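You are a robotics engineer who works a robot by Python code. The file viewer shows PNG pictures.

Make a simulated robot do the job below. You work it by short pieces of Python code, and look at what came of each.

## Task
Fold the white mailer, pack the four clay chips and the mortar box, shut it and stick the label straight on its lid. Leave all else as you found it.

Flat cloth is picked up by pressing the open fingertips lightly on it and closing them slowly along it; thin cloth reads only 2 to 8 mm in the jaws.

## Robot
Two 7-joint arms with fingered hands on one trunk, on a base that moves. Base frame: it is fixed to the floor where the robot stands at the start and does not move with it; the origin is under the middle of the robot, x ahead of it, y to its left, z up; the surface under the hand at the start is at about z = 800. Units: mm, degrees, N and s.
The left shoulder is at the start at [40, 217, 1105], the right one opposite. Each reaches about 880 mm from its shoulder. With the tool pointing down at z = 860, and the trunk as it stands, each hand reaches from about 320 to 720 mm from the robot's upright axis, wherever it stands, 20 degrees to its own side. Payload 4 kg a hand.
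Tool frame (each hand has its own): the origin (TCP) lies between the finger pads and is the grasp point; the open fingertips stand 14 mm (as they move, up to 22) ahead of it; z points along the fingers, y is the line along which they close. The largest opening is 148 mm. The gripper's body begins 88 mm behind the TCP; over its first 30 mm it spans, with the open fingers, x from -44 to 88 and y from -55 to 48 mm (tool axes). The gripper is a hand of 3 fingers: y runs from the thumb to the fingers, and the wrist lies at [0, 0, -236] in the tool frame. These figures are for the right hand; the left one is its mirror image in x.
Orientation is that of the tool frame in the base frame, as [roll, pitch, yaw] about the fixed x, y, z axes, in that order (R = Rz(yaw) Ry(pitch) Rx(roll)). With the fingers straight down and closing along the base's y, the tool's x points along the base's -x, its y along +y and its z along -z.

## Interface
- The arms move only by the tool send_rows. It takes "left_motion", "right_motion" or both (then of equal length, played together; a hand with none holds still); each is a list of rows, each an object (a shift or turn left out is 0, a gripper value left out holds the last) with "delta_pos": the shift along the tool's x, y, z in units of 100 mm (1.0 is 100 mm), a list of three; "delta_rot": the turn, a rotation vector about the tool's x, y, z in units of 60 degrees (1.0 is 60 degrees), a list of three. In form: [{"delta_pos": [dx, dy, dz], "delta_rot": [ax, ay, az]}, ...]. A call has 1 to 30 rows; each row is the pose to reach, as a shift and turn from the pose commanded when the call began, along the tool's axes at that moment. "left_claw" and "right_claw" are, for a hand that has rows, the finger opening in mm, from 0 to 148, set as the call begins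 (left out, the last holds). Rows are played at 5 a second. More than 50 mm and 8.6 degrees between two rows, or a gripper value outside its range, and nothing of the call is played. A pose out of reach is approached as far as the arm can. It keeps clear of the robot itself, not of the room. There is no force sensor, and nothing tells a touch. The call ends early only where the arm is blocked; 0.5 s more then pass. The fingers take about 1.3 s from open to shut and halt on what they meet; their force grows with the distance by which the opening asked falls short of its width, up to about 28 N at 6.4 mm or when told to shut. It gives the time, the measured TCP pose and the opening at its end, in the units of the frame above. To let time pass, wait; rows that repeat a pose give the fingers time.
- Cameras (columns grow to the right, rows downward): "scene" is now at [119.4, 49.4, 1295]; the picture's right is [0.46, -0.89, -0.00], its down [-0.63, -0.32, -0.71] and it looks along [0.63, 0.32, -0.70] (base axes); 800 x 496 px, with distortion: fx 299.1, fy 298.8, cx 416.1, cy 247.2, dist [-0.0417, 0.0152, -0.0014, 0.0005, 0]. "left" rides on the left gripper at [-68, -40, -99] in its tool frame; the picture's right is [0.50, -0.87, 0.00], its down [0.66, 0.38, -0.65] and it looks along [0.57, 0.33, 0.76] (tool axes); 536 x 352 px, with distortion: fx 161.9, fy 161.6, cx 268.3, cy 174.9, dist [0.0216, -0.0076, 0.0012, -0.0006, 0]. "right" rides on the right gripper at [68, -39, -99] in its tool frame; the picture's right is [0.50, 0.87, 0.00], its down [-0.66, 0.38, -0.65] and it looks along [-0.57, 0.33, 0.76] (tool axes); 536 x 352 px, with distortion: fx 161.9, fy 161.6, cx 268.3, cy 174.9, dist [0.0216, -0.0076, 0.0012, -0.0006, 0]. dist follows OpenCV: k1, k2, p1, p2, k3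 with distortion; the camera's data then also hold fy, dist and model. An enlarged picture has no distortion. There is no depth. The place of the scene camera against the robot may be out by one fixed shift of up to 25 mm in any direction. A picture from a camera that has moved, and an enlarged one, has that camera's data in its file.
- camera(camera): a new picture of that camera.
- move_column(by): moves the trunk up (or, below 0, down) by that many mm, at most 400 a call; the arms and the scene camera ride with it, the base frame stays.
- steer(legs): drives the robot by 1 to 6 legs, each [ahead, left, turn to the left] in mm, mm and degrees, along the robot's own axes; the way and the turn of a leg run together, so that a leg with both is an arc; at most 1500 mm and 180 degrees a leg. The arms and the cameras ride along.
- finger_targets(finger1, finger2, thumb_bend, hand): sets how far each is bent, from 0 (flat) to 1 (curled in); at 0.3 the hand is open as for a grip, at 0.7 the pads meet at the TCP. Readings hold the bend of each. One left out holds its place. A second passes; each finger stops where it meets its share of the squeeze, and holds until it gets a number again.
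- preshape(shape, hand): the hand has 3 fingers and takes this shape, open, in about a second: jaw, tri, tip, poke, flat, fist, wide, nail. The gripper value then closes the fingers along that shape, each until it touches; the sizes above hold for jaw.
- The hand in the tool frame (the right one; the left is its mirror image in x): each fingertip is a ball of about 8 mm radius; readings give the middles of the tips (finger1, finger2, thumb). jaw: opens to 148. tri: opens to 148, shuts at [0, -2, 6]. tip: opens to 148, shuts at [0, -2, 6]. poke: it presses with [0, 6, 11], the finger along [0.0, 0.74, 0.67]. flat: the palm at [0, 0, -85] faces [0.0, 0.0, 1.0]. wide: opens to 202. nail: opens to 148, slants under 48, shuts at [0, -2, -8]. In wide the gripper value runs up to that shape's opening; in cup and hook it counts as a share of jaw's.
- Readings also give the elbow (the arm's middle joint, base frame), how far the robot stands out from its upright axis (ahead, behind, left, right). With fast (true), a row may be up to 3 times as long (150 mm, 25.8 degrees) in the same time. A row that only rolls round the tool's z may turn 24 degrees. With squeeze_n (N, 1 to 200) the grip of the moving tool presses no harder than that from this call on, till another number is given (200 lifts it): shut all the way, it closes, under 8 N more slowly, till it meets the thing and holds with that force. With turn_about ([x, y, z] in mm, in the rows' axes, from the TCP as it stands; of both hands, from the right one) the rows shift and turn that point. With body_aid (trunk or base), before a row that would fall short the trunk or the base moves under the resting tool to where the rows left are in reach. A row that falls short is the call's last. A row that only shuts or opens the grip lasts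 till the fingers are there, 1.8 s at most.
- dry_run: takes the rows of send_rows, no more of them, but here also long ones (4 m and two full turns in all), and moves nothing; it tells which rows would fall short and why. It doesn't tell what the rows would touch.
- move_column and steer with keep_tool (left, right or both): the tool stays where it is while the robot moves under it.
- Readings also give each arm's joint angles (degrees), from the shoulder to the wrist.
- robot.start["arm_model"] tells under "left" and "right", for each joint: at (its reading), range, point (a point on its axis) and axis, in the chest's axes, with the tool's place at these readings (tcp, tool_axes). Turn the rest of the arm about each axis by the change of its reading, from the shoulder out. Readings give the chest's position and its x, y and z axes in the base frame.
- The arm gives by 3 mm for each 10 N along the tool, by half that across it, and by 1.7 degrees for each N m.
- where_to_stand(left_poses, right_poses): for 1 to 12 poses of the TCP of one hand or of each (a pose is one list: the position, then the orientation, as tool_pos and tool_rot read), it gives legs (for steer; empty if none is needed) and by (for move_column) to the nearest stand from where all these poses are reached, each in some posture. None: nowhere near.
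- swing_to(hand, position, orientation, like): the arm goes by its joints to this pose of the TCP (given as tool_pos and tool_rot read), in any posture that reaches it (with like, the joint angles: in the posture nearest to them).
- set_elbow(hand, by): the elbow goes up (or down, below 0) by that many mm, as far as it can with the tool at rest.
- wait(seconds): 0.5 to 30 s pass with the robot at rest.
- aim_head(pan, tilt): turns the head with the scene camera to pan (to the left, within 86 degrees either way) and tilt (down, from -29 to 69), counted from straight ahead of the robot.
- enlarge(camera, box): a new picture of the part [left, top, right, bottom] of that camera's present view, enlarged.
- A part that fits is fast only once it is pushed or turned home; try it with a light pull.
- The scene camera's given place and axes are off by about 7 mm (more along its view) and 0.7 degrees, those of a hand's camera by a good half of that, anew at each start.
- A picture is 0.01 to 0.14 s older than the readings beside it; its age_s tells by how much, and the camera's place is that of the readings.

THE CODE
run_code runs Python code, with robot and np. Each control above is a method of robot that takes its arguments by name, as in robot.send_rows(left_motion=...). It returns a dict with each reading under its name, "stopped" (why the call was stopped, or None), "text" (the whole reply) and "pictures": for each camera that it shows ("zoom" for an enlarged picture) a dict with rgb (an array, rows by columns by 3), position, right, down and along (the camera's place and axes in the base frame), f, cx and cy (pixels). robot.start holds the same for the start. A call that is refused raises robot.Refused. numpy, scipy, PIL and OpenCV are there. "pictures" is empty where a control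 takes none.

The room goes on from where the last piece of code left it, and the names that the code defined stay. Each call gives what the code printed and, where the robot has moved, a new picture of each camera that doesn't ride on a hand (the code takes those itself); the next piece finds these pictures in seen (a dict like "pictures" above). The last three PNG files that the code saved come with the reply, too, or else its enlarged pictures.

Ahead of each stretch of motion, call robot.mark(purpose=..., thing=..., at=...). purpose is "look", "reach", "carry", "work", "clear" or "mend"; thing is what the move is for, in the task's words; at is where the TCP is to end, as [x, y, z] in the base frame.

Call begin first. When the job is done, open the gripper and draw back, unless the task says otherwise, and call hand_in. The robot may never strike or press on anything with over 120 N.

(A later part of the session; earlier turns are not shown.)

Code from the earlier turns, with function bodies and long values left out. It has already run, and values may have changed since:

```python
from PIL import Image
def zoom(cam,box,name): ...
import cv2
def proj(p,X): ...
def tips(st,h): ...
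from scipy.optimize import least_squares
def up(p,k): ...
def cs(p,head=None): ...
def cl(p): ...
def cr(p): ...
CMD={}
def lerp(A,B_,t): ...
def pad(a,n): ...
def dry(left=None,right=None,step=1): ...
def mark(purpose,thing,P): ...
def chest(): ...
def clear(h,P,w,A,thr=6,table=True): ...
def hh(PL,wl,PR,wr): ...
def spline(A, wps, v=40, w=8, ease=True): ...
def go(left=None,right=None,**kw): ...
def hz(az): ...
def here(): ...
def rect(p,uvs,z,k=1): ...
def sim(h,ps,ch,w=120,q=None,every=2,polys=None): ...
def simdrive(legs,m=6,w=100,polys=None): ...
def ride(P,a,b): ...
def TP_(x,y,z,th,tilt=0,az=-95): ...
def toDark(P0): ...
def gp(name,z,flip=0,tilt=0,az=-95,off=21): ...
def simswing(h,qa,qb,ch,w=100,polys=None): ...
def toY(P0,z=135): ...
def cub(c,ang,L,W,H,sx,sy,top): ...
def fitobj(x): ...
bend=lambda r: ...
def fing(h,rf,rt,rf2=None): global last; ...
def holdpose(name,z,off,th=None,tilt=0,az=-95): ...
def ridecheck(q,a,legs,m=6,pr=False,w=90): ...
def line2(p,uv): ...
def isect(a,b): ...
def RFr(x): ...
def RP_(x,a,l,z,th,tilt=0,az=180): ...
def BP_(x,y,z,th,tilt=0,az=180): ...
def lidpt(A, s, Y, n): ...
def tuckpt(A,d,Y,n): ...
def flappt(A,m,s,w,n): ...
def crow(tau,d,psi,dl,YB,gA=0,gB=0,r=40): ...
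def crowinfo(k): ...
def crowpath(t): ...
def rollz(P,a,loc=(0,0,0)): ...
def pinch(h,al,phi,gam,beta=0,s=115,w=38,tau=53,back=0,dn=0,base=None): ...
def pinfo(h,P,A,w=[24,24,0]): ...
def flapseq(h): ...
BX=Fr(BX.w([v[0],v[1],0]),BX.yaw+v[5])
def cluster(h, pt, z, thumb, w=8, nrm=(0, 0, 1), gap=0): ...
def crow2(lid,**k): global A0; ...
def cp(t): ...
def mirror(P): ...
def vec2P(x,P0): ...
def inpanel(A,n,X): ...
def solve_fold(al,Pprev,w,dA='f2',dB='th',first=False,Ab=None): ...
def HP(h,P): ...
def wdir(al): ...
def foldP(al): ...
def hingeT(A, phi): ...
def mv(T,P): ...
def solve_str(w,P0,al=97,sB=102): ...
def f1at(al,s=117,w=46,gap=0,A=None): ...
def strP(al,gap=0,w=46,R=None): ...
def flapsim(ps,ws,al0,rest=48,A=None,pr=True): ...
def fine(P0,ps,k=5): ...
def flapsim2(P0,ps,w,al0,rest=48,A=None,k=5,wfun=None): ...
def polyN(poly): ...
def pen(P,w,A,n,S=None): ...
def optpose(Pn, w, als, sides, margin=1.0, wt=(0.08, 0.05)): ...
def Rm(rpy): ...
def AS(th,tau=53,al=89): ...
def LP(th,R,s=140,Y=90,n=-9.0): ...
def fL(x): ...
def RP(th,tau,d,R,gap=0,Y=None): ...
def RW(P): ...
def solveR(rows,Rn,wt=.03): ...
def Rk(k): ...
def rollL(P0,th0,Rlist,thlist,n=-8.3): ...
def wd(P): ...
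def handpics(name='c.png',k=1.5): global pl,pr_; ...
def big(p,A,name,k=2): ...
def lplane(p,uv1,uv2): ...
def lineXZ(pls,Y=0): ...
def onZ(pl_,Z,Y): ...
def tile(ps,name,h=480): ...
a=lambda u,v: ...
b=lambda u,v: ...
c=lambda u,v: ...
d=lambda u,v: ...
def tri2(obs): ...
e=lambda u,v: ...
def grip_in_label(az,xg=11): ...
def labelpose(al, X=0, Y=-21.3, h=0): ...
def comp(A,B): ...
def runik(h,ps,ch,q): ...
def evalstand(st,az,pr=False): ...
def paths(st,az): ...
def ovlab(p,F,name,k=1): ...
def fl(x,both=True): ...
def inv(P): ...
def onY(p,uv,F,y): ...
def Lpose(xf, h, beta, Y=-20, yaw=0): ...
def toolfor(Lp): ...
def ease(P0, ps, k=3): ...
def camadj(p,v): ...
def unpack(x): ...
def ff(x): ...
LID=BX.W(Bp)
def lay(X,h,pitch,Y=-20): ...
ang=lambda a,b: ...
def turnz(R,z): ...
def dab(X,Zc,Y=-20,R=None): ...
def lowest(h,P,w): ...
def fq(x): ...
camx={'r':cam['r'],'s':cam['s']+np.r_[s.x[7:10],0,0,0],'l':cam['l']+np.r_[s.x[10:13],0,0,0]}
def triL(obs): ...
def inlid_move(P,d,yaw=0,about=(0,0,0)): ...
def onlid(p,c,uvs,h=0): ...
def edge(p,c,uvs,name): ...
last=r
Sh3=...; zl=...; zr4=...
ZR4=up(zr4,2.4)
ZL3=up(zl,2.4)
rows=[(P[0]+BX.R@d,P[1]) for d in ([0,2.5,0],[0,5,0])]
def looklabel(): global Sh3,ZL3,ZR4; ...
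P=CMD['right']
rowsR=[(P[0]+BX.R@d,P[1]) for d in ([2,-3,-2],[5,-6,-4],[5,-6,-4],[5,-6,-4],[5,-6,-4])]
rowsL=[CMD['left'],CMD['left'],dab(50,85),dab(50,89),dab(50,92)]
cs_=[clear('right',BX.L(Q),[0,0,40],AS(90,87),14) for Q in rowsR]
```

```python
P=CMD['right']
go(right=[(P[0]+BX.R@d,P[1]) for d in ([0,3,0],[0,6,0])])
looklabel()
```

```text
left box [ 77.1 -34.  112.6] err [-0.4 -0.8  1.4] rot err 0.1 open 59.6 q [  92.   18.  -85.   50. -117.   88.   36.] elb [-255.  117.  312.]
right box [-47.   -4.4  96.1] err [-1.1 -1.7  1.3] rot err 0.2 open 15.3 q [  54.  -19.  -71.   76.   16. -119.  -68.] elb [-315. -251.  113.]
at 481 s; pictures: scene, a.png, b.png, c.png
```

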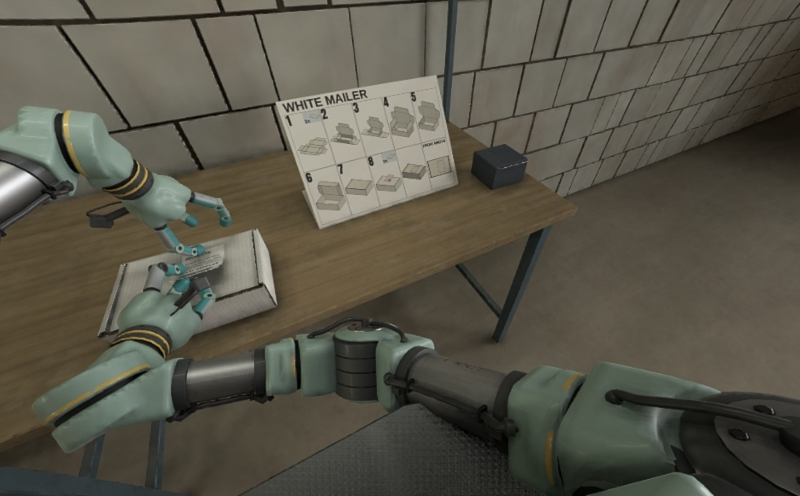

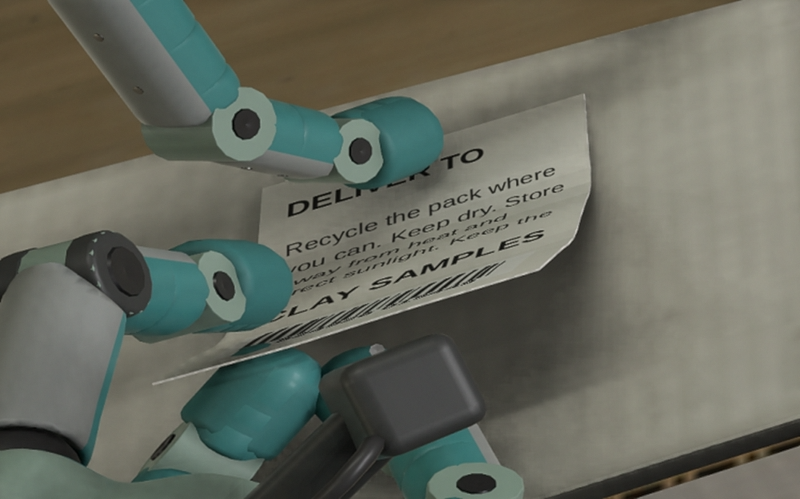

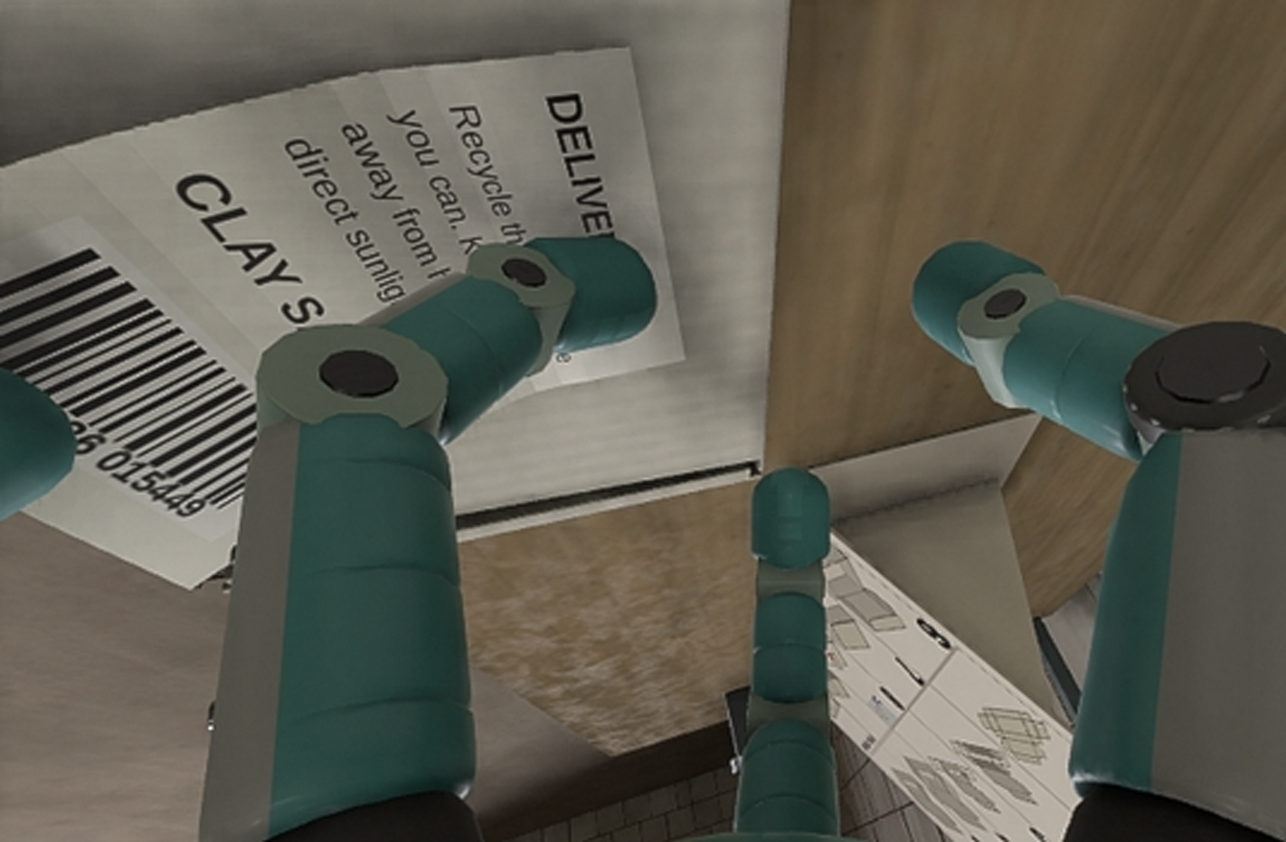

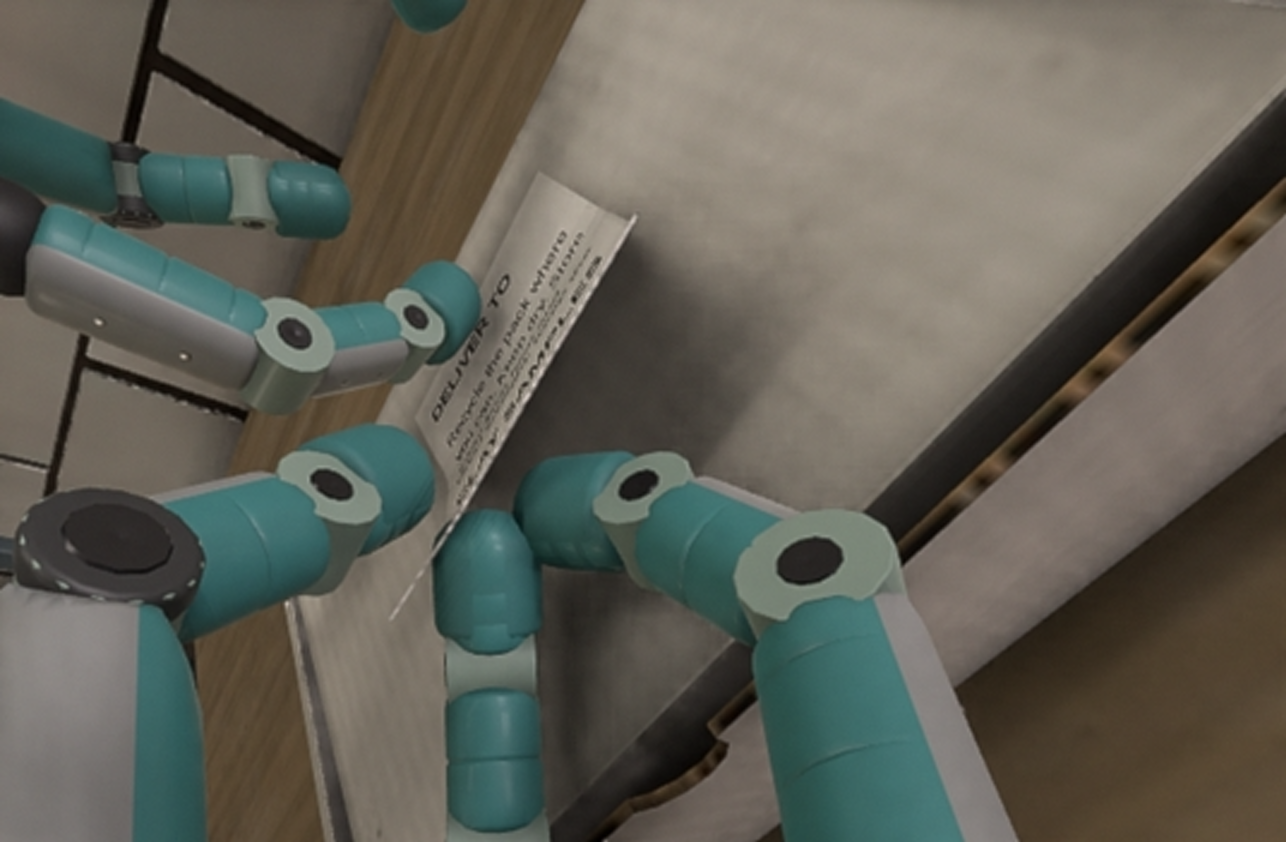

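```python
def lidview(p,c,k=5,box=(-90,100,-130,130),name='a.png',gain=1.0):
    q=camadj(p,camx[c]);xs=np.arange(box[1],box[0],-1/k);ys=np.arange(box[3],box[2],-1/k)
    XX,YY=np.meshgrid(xs,ys,indexing='ij');W=LID[0]+np.c_[XX.ravel(),YY.ravel(),np.zeros(XX.size)]@LID[1].T
    uv=proj(q,W).astype(np.float32).reshape(*XX.shape,2);im=cv2.remap(p['rgb'],uv[...,0],uv[...,1],cv2.INTER_CUBIC)
    im=np.clip(im*gain,0,255).astype(np.uint8);Image.fromarray(im).save(name);return im
def edgefit(im,k,box,along,r0,r1,c0,c1):
    g=cv2.GaussianBlur(im.astype(float).mean(2),(0,0),1.2);pts=[]
    if along=='Y':   # edge runs along Y: r = Y range, c = X range
        for Y in np.arange(r0,r1,1.):
            j=int((box[3]-Y)*k);i0,i1=int((box[1]-c1)*k),int((box[1]-c0)*k);d=np.abs(np.gradient(g[i0:i1,j]));i=d.argmax();pts.append((Y,box[1]-(i0+i)/k))
    else:
        for X in np.arange(r0,r1,1.):
            i=int((box[1]-X)*k);j0,j1=int((box[3]-c1)*k),int((box[3]-c0)*k);d=np.abs(np.gradient(g[i,j0:j1]));j=d.argmax();pts.append((X,box[3]-(j0+j)/k))
    pts=np.array(pts);s_=least_squares(lambda v:v[0]+v[1]*(pts[:,0]-pts[:,0].mean())-pts[:,1],[np.median(pts[:,1]),0],loss='cauchy',f_scale=.3)
    yaw=np.degrees(np.arctan(s_.x[1]))*(-1 if along=='Y' else 1);return round(s_.x[0],1),round(yaw,2),round(float(np.median(np.abs(s_.fun))),2)
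bx=(-20,100,-125,60)
im=lidview(ZL3,'l',5,bx,'a.png');print('left: lid back',edgefit(im,5,bx,'Y',-95,25,80,95),'label back',edgefit(im,5,bx,'Y',-55,15,55,68),'label left',edgefit(im,5,bx,'X',32,57,12,24))
im=lidview(Sh3,'s',5,bx,'b.png');print('scene: lid back',edgefit(im,5,bx,'Y',-95,-30,80,95),'label back',edgefit(im,5,bx,'Y',-55,-28,56,70),'label right',edgefit(im,5,bx,'X',34,60,-64,-52))
```

```text
left: lid back (np.float64(86.9), np.float64(0.06), 0.09) label back (np.float64(61.8), np.float64(3.05), 0.09) label left (np.float64(18.2), np.float64(3.64), 0.06)
scene: lid back (np.float64(88.2), np.float64(0.46), 0.07) label back (np.float64(64.5), np.float64(3.25), 0.04) label right (np.float64(-57.6), np.float64(1.99), 0.05)
at 481 s; pictures: a.png, b.png
```

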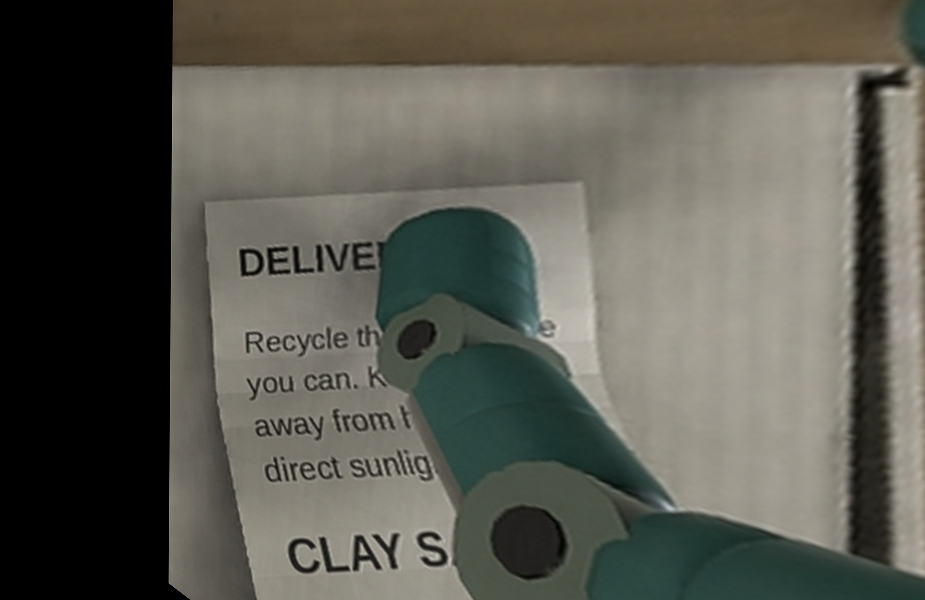

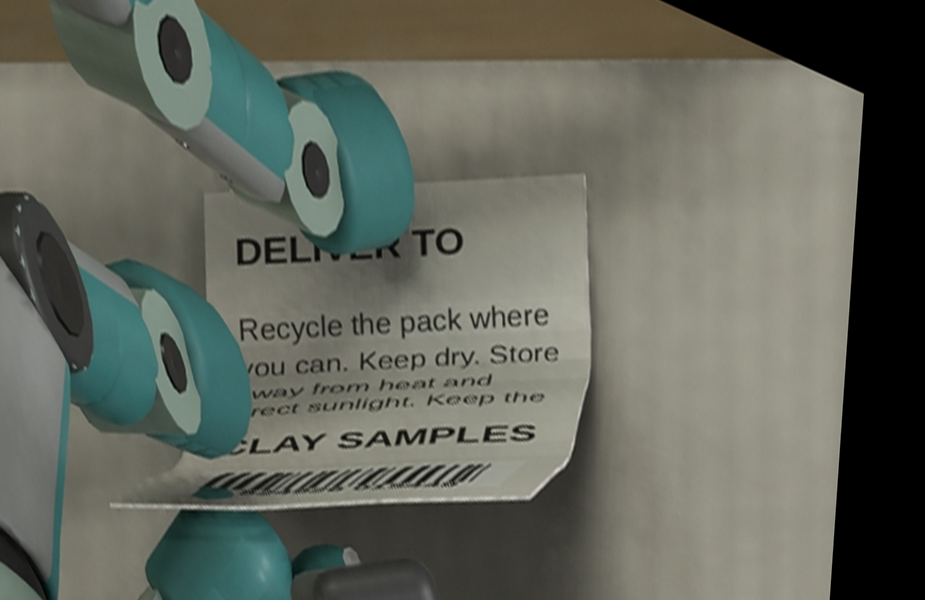

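```python
P=CMD['right']
rows=[(P[0]+BX.R@d,P[1]) for d in ([-5,0,1],[-14,0,2],[-26,-1,3],[-40,-5,7],[-55,-14,15],[-68,-30,27])]
cs_=[clear('right',BX.L(Q),[0,0,40],AS(90,87),14) for Q in rows];print(cs_)
r=dry(right=rows)
if all(v[1]>2 for c in cs_ for v in c.values()) and 'every row is in reach' in r['text']:
    mark('clear','label',rows[-1])
    go(right=rows)
    looklabel()
    Sh=cs(zoom('scene',[130,215,270,310],'a.png'))
```

```text
[{'F': ('f2p', 3.6), 'lid': ('f2m', 3.7), 'tuck': ('f2m', 3.8)}, {'F': ('f2m', 4.9), 'lid': ('f2m', 5.2), 'tuck': ('f2m', 5.2)}, {'F': ('f2m', 6.9), 'lid': ('f2d', 7.4), 'tuck': ('f2d', 7.4)}, {'F': ('f2d', 12.4), 'lid': ('f2T', 13.7), 'tuck': ('f2T', 13.7)}, {}, {}]
every row is in reach
right fingertips at the last pose, as now bent (base frame): [[215.0, 296.0, 918.0], [211.0, 305.0, 928.0], [224.0, 310.0, 943.0]]
left box [ 77.2 -34.  112.4] err [-0.3 -0.9  1.2] rot err 0.1 open 59.6 q [  91.   18.  -85.   50. -117.   88.   36.] elb [-257.  115.  312.]
right box [-114.8  -33.8  122.6] err [-0.9 -1.1  0.8] rot err 0.2 open 15.4 q [  47.  -17.  -70.   96.   22. -140.  -65.] elb [-334. -266.   79.]
at 483 s; pictures: scene, b.png, c.png, a.png
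```

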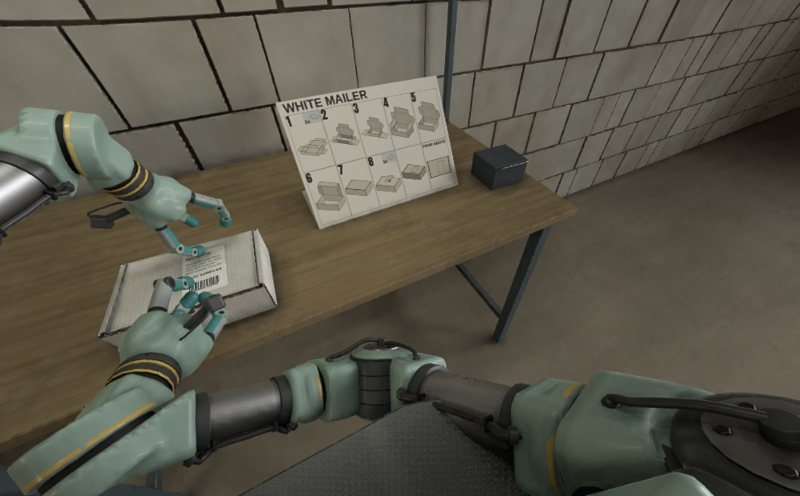

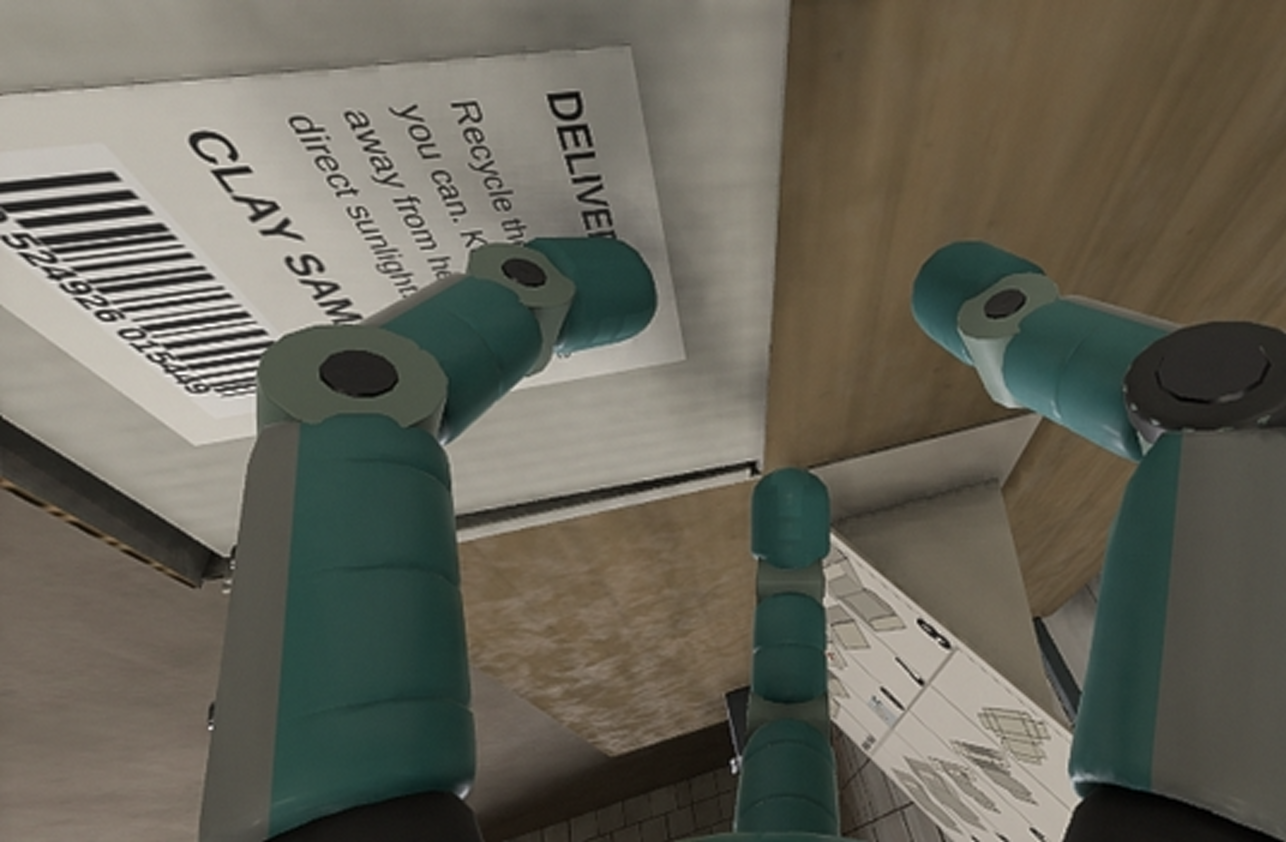

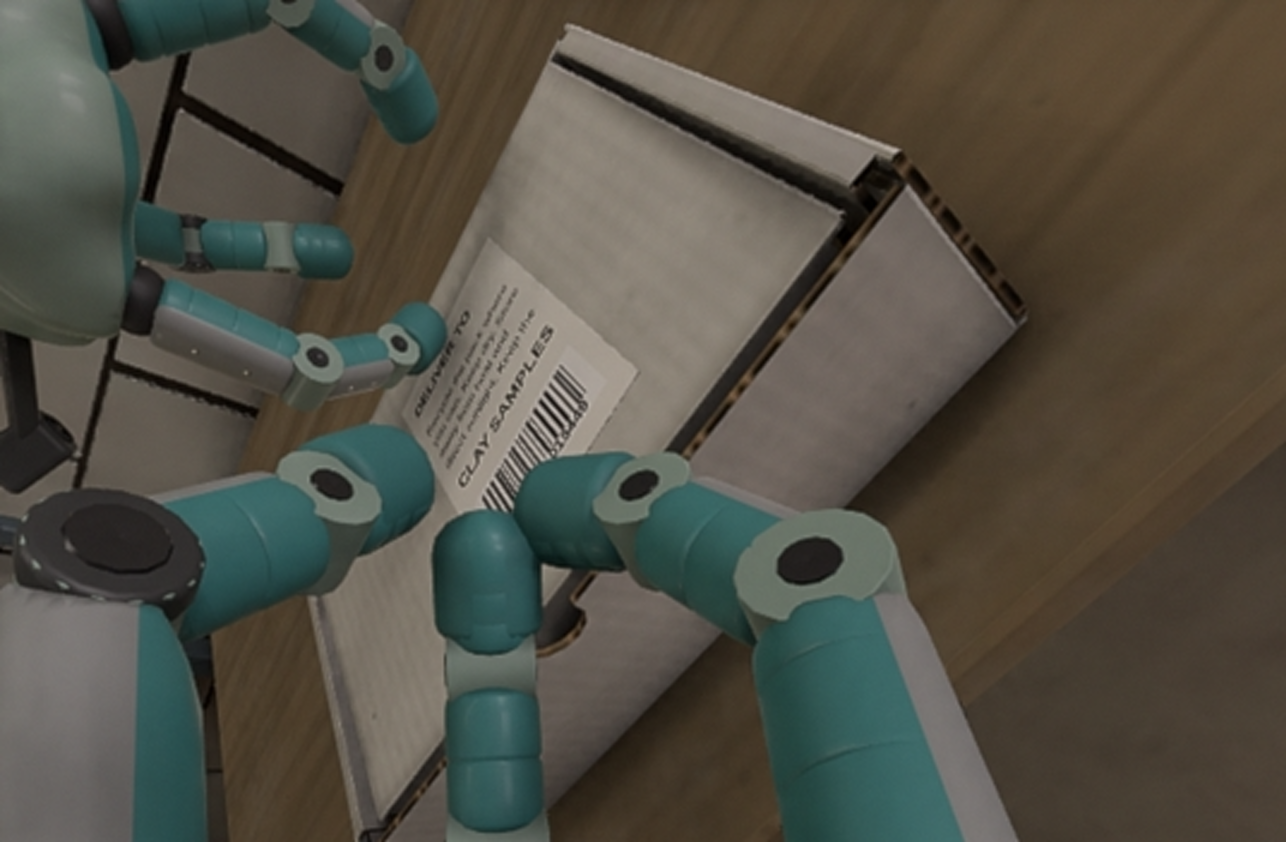

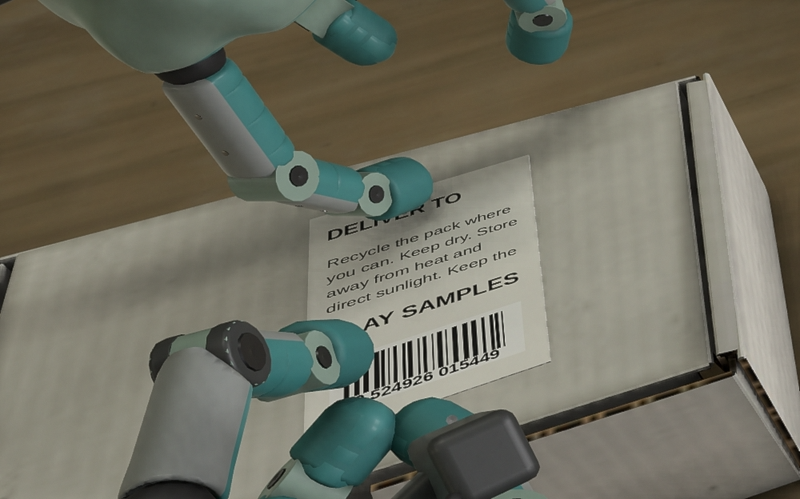

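```python
def lab(X,dy,Zc): return dab(X-1,Zc,-19.6-(61.8-X)*.047+dy-3.5)
pts=[(43,25),(43,-25),(4.5,-25),(4.5,0),(4.5,25),(-34,25),(-34,0),(-34,-25)]
rowsL=[];prev=None
for X,dy in pts:
    if prev: rowsL+=[lab(*prev,88),lab((prev[0]+X)/2,(prev[1]+dy)/2,91)]
    else: rowsL+=[lab(47,14,92)]
    rowsL+=[lab(X,dy,89),lab(X,dy,83),lab(X,dy,79.7),lab(X,dy,79.7)];prev=(X,dy)
rowsL+=[lab(*prev,88),lab(*prev,98)]
P=CMD['right'];Rb=BX.L(P);rest=BX.W((np.array([-105,-265,175.]),turnz(Rb[1],[.7,.08,-.71])))
rowsR=spline(P,[BX.W((np.array([-125,-90,150.]),lerp(Rb,BX.L(rest),.25)[1])),rest],v=30,w=5)
n=len(rowsL);RR=pad(rowsR,n)
lo=min(lowest('left',Q,60) for Q in rowsL);hm=min(hh(BX.L(a_),60,BX.L(b_),100)[2] for a_,b_ in zip(rowsL,RR))
cr_=[v[1] for i,Q in enumerate(rowsR) for v in clear('right',BX.L(Q),min(100,20+25*(i+1)),AS(90,87),60).values()]
print(n,len(rowsR),'left lowest other part',lo,'hands',hm,'right clear',min(cr_));_=sim('right',rowsR,chest(),100,every=0)
r=dry(left=rowsL,right=rowsR)
if 'every row is in reach' in r['text'] and lo>6 and hm>20 and min(cr_)>8:
    mark('work','label, pressed down all over',rowsL[-3])
    for i,(a_,b_) in enumerate(((0,23),(23,n))):
        go(left=rowsL[a_:b_],right=rowsR if i==0 else None,**({'rc':100} if i==0 else {}))
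    Sh=cs(zoom('scene',[90,205,290,345],'a.png'))
```

```text
49 9 left lowest other part 8.382664365300954 hands 92.5 right clear 45.6
right 9 maxerr 20.8 {'sheet': ('thT', 253, 8), 'strut': ('thT', 296, 8), 'wall': ('thT', 651, 8), 'post': ('thT', 844, 8), 'disp': ('f1d', 468, 8)}
every row is in reach
left fingertips at the last pose, as now bent (base frame): [[289.0, 315.0, 897.0], [339.0, 277.0, 919.0], [346.0, 342.0, 917.0]]
right fingertips at the last pose, as now bent (base frame): [[308.0, 83.0, 970.0], [307.0, 93.0, 979.0], [324.0, 100.0, 988.0]]
left box [ 30.  -40.3 102.5] err [-1.1 -0.8  3.6] rot err 0.2 open 59.5 q [  90.   26.  -86.   70. -120.   87.   49.] elb [-275.  166.  305.]
right box [-105.9 -265.9  174.6] err [-0.9 -0.9 -0.4] rot err 0.2 open 98.0 q [  94.   32.  -86.  130.   91. -117.  -44.] elb [-246. -563.  332.]
left box [ -7.  -67.  118.1] err [ 0.1 -0.2  0.9] rot err 0.1 open 59.6 q [  91.   28.  -84.   83. -124.   91.   58.] elb [-278.  179.  311.]
right box [-105.3 -265.9  174.3] err [-0.3 -0.9 -0.7] rot err 0.2 open 98.0 q [  95.   32.  -86.  130.   91. -117.  -44.] elb [-246. -563.  332.]
at 497 s; pictures: scene, a.png
```

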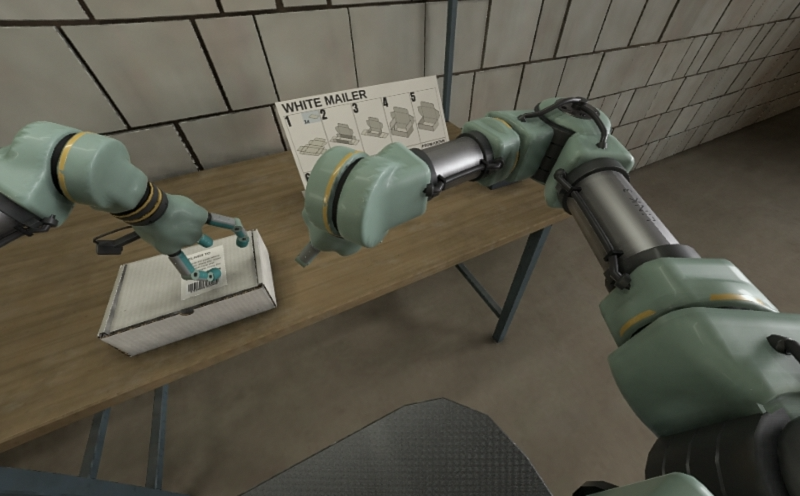

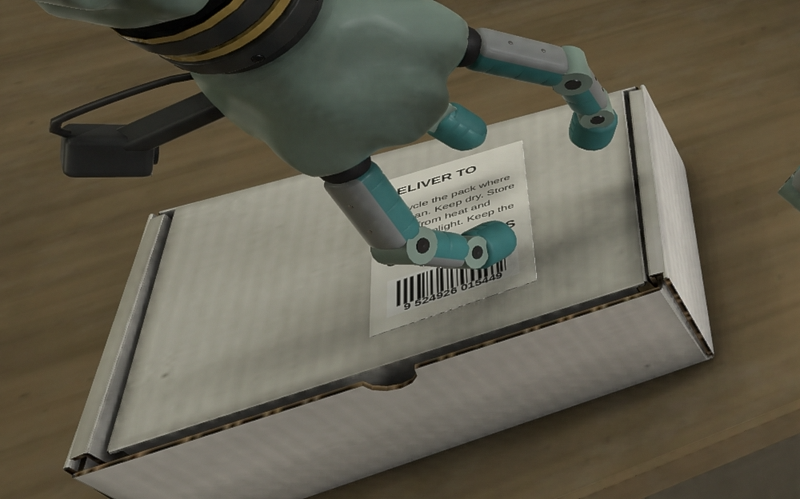

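```python
ZLa=up(cl(zoom('left',[130,60,420,290],'c.png')),2.2);Image.fromarray(ZLa['rgb']).save('c.png')
P=CMD['left'];Pb=BX.L(P);restL=BX.W((np.array([-90,215,205.]),turnz(Pb[1],[.35,-.3,-.89])))
rowsL=spline(P,[BX.W((Pb[0]+[-10,25,45],Pb[1])),restL],v=38,w=5)
cl_=[v[1] for i,Q in enumerate(rowsL) for v in clear('left',BX.L(Q),min(100,60+23*(i+1)),AS(90,87),80).values()];print(len(rowsL),min(cl_))
r=dry(left=rowsL)
if 'every row is in reach' in r['text'] and min(cl_)>12:
    mark('clear','mailer',rowsL[-1])
    go(left=rowsL,lc=100)
    Sf=cs(zoom('scene',[85,215,295,365],'a.png'))
    im=lidview(Sf,'s',3.4,(-110,110,-150,150),'b.png',1.15)
```

```text
9 43.7
every row is in reach
left fingertips at the last pose, as now bent (base frame): [[112.0, 546.0, 982.0], [158.0, 509.0, 1011.0], [167.0, 574.0, 1005.0]]
left box [-91.5 213.7 206.1] err [-1.5 -1.3  1.1] rot err 0.5 open 99.4 q [  98.   64.  -80.   85. -108.   98.   22.] elb [-439.  341.  331.]
right box [-106.1 -265.   174.6] err [-1.1 -0.  -0.4] rot err 0.2 open 98.0 q [  94.   32.  -86.  130.   91. -117.  -45.] elb [-250. -562.  330.]
at 500 s; pictures: scene, c.png, a.png, b.png
```

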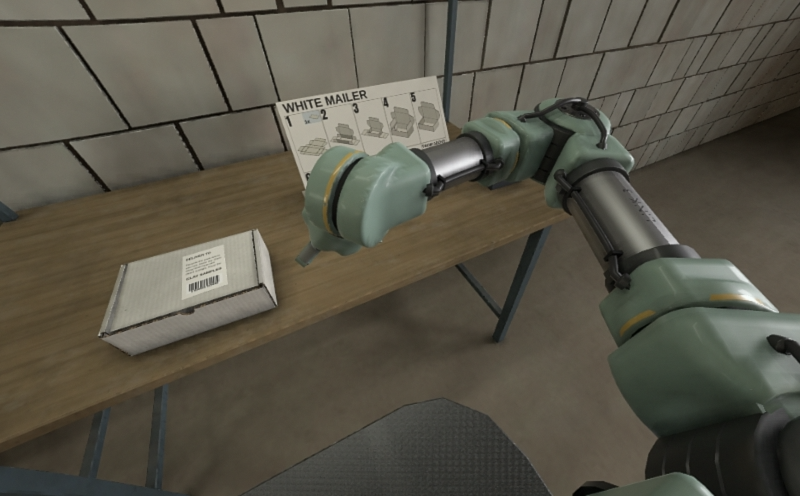

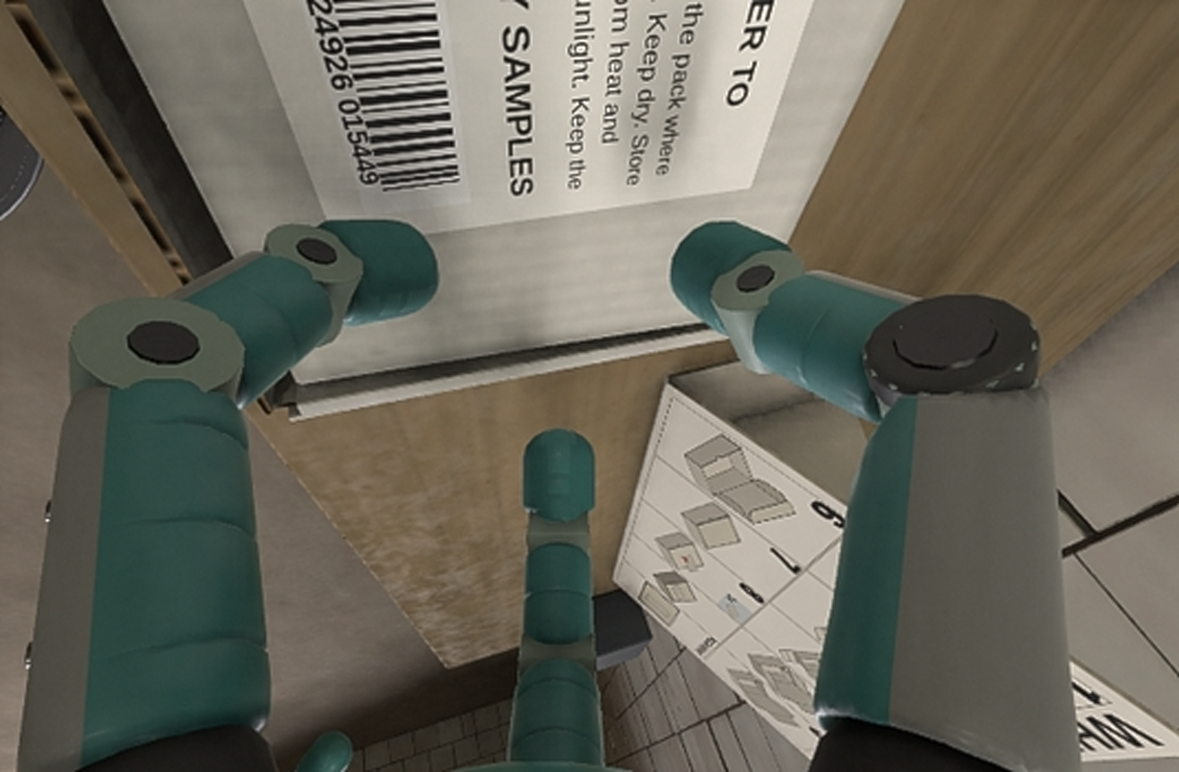

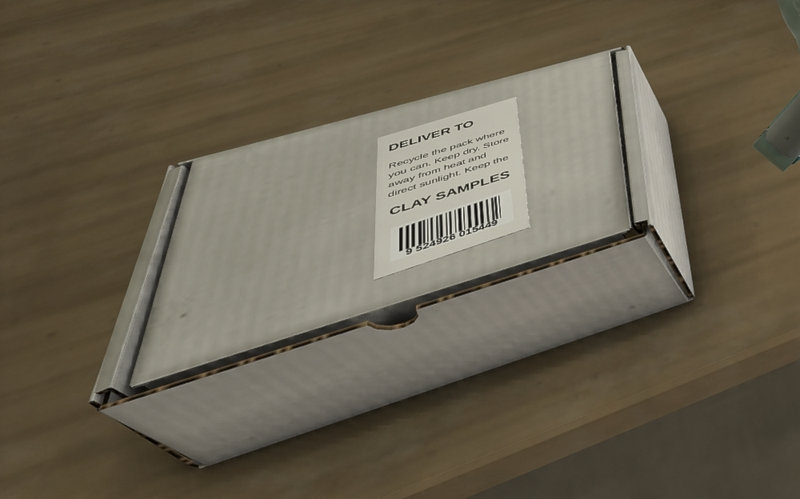

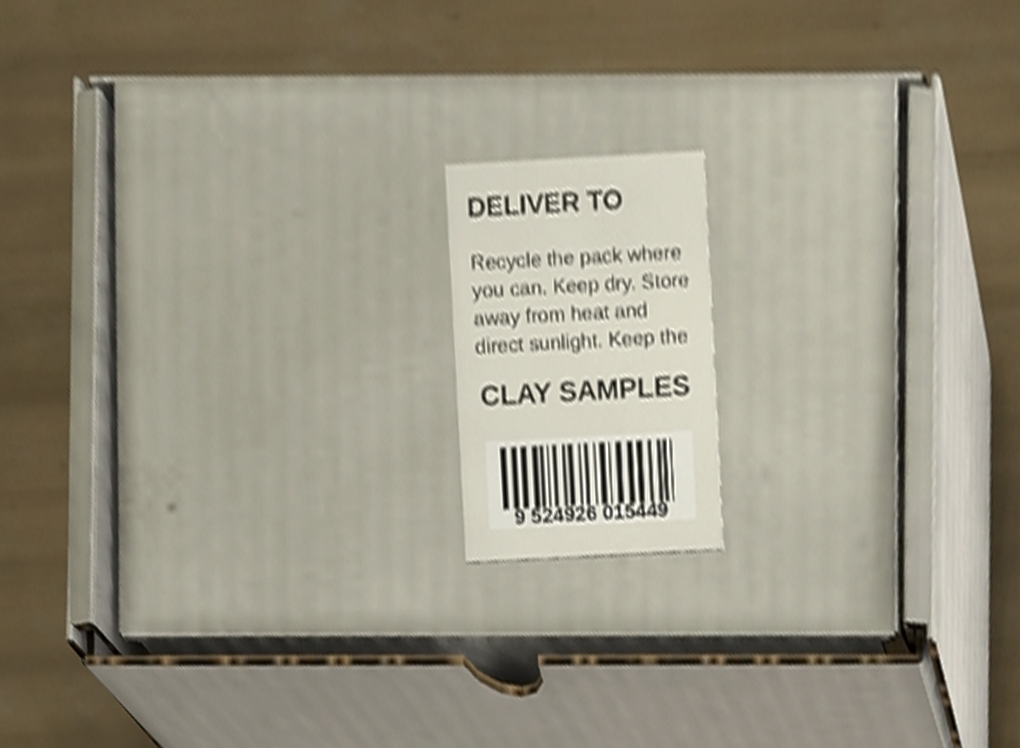

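```python
r=robot.wait(seconds=10);last=r
Sg=cs(zoom('scene',[85,215,295,365],'a.png'))
bx=(-110,110,-150,150)
for p in (Sf,Sg):
    im=lidview(p,'s',5,bx,'t.png')
    print('lid back',edgefit(im,5,bx,'Y',-100,100,80,95),'lid front',edgefit(im,5,bx,'Y',-100,-20,-80,-70),'label L',edgefit(im,5,bx,'X',-45,55,10,22),'R',edgefit(im,5,bx,'X',-45,55,-66,-55),'front',edgefit(im,5,bx,'Y',-58,10,-58,-48))
Image.fromarray(Sg['rgb']).save('a.png')
pl=robot.camera(camera='left')['pictures']['left'];pr_=robot.camera(camera='right')['pictures']['right']
Image.fromarray(up(pl,2.2)['rgb']).save('b.png');Image.fromarray(up(pr_,2.2)['rgb']).save('c.png')
```

```text
lid back (np.float64(88.1), np.float64(0.26), 0.06) lid front (np.float64(-76.8), np.float64(0.03), 0.01) label L (np.float64(16.2), np.float64(3.02), 0.07) R (np.float64(-60.0), np.float64(2.83), 0.12) front (np.float64(-53.0), np.float64(3.01), 0.06)
lid back (np.float64(88.1), np.float64(0.26), 0.07) lid front (np.float64(-76.8), np.float64(0.04), 0.01) label L (np.float64(16.2), np.float64(3.04), 0.07) R (np.float64(-60.0), np.float64(2.83), 0.12) front (np.float64(-53.0), np.float64(3.03), 0.06)
at 510 s; pictures: scene, a.png, b.png, c.png
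```

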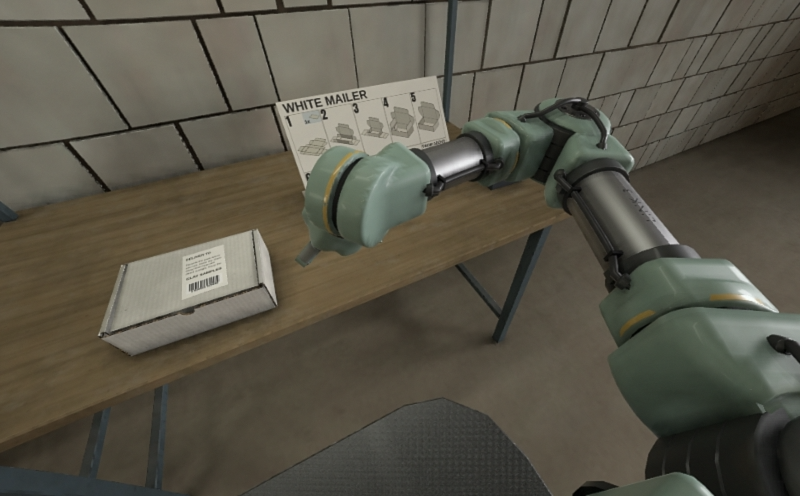

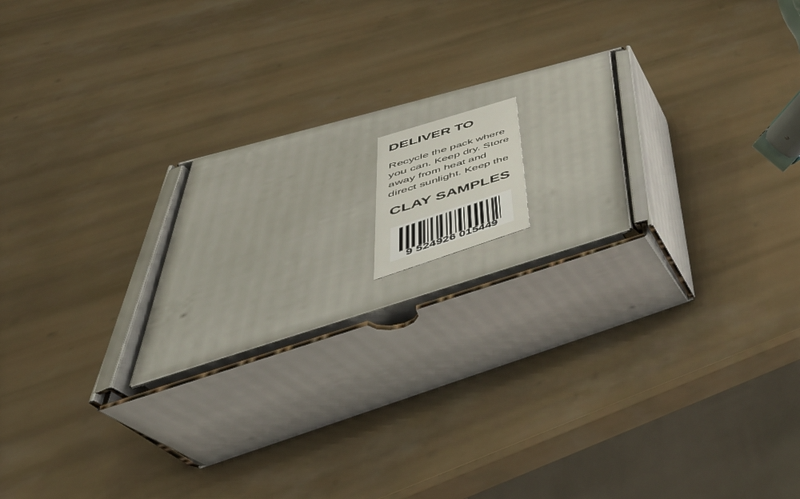

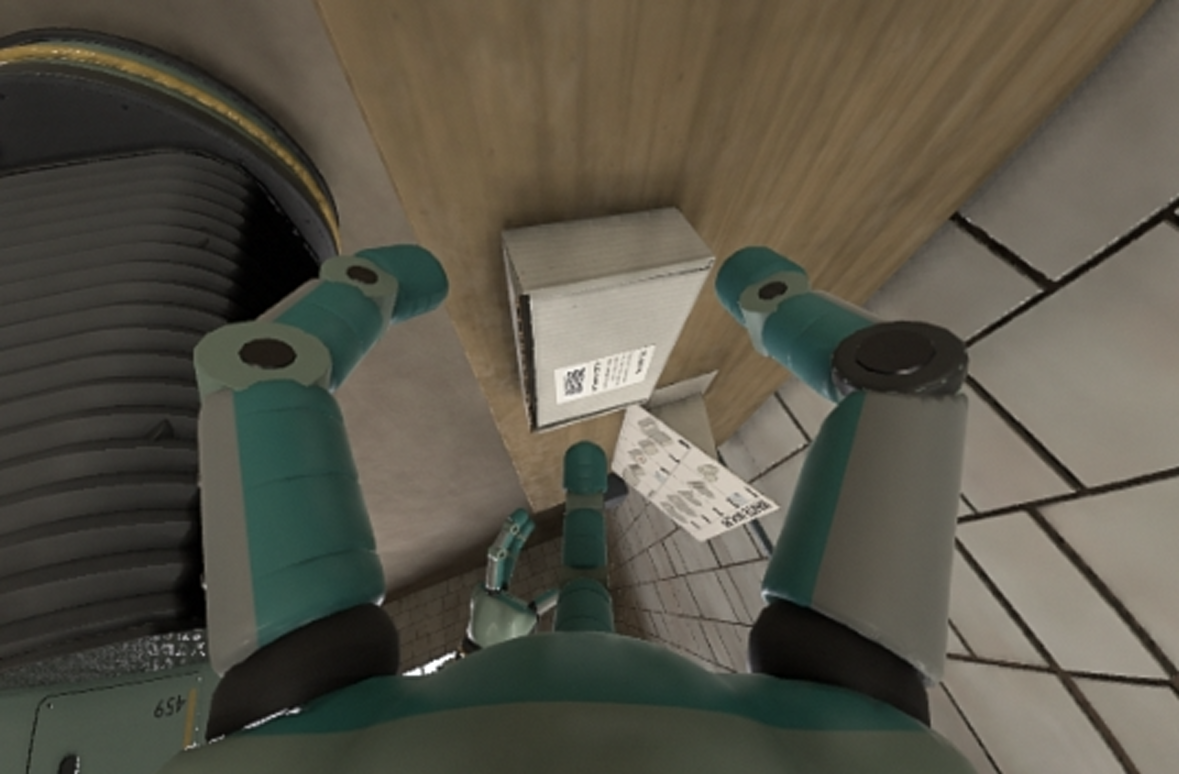

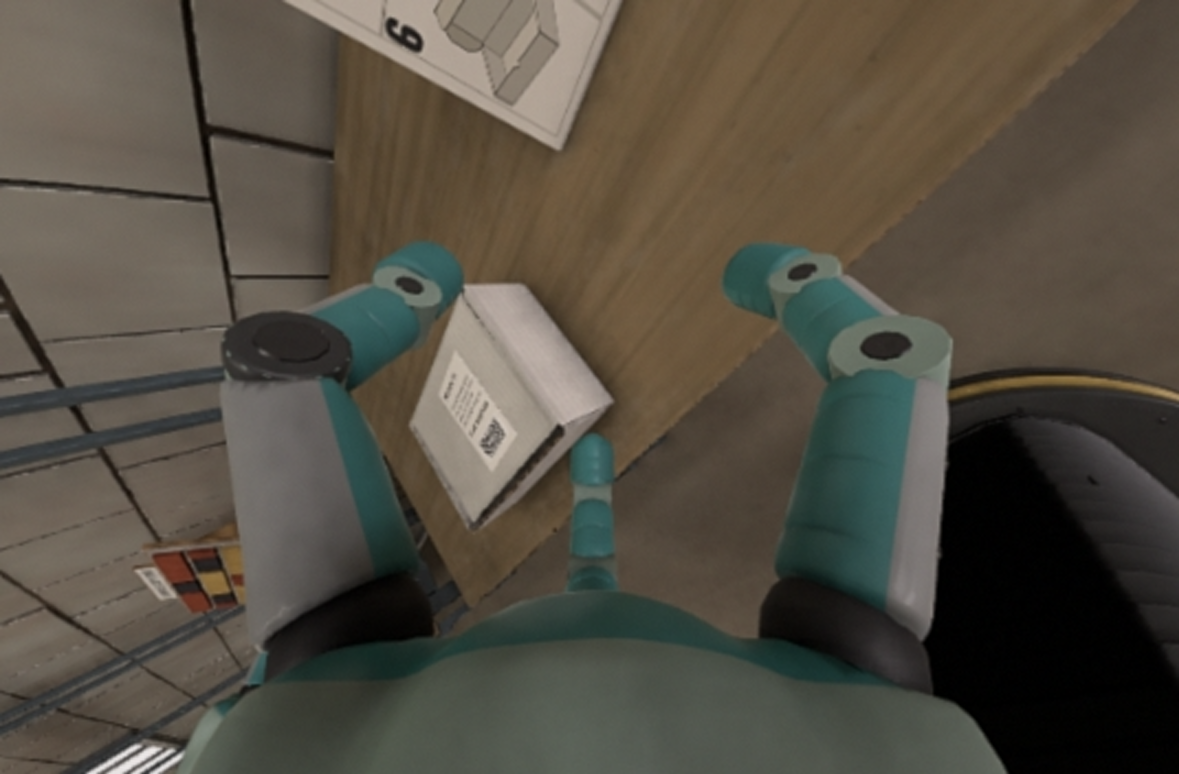

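Request:
hand_in()

```text
Handed in.
```

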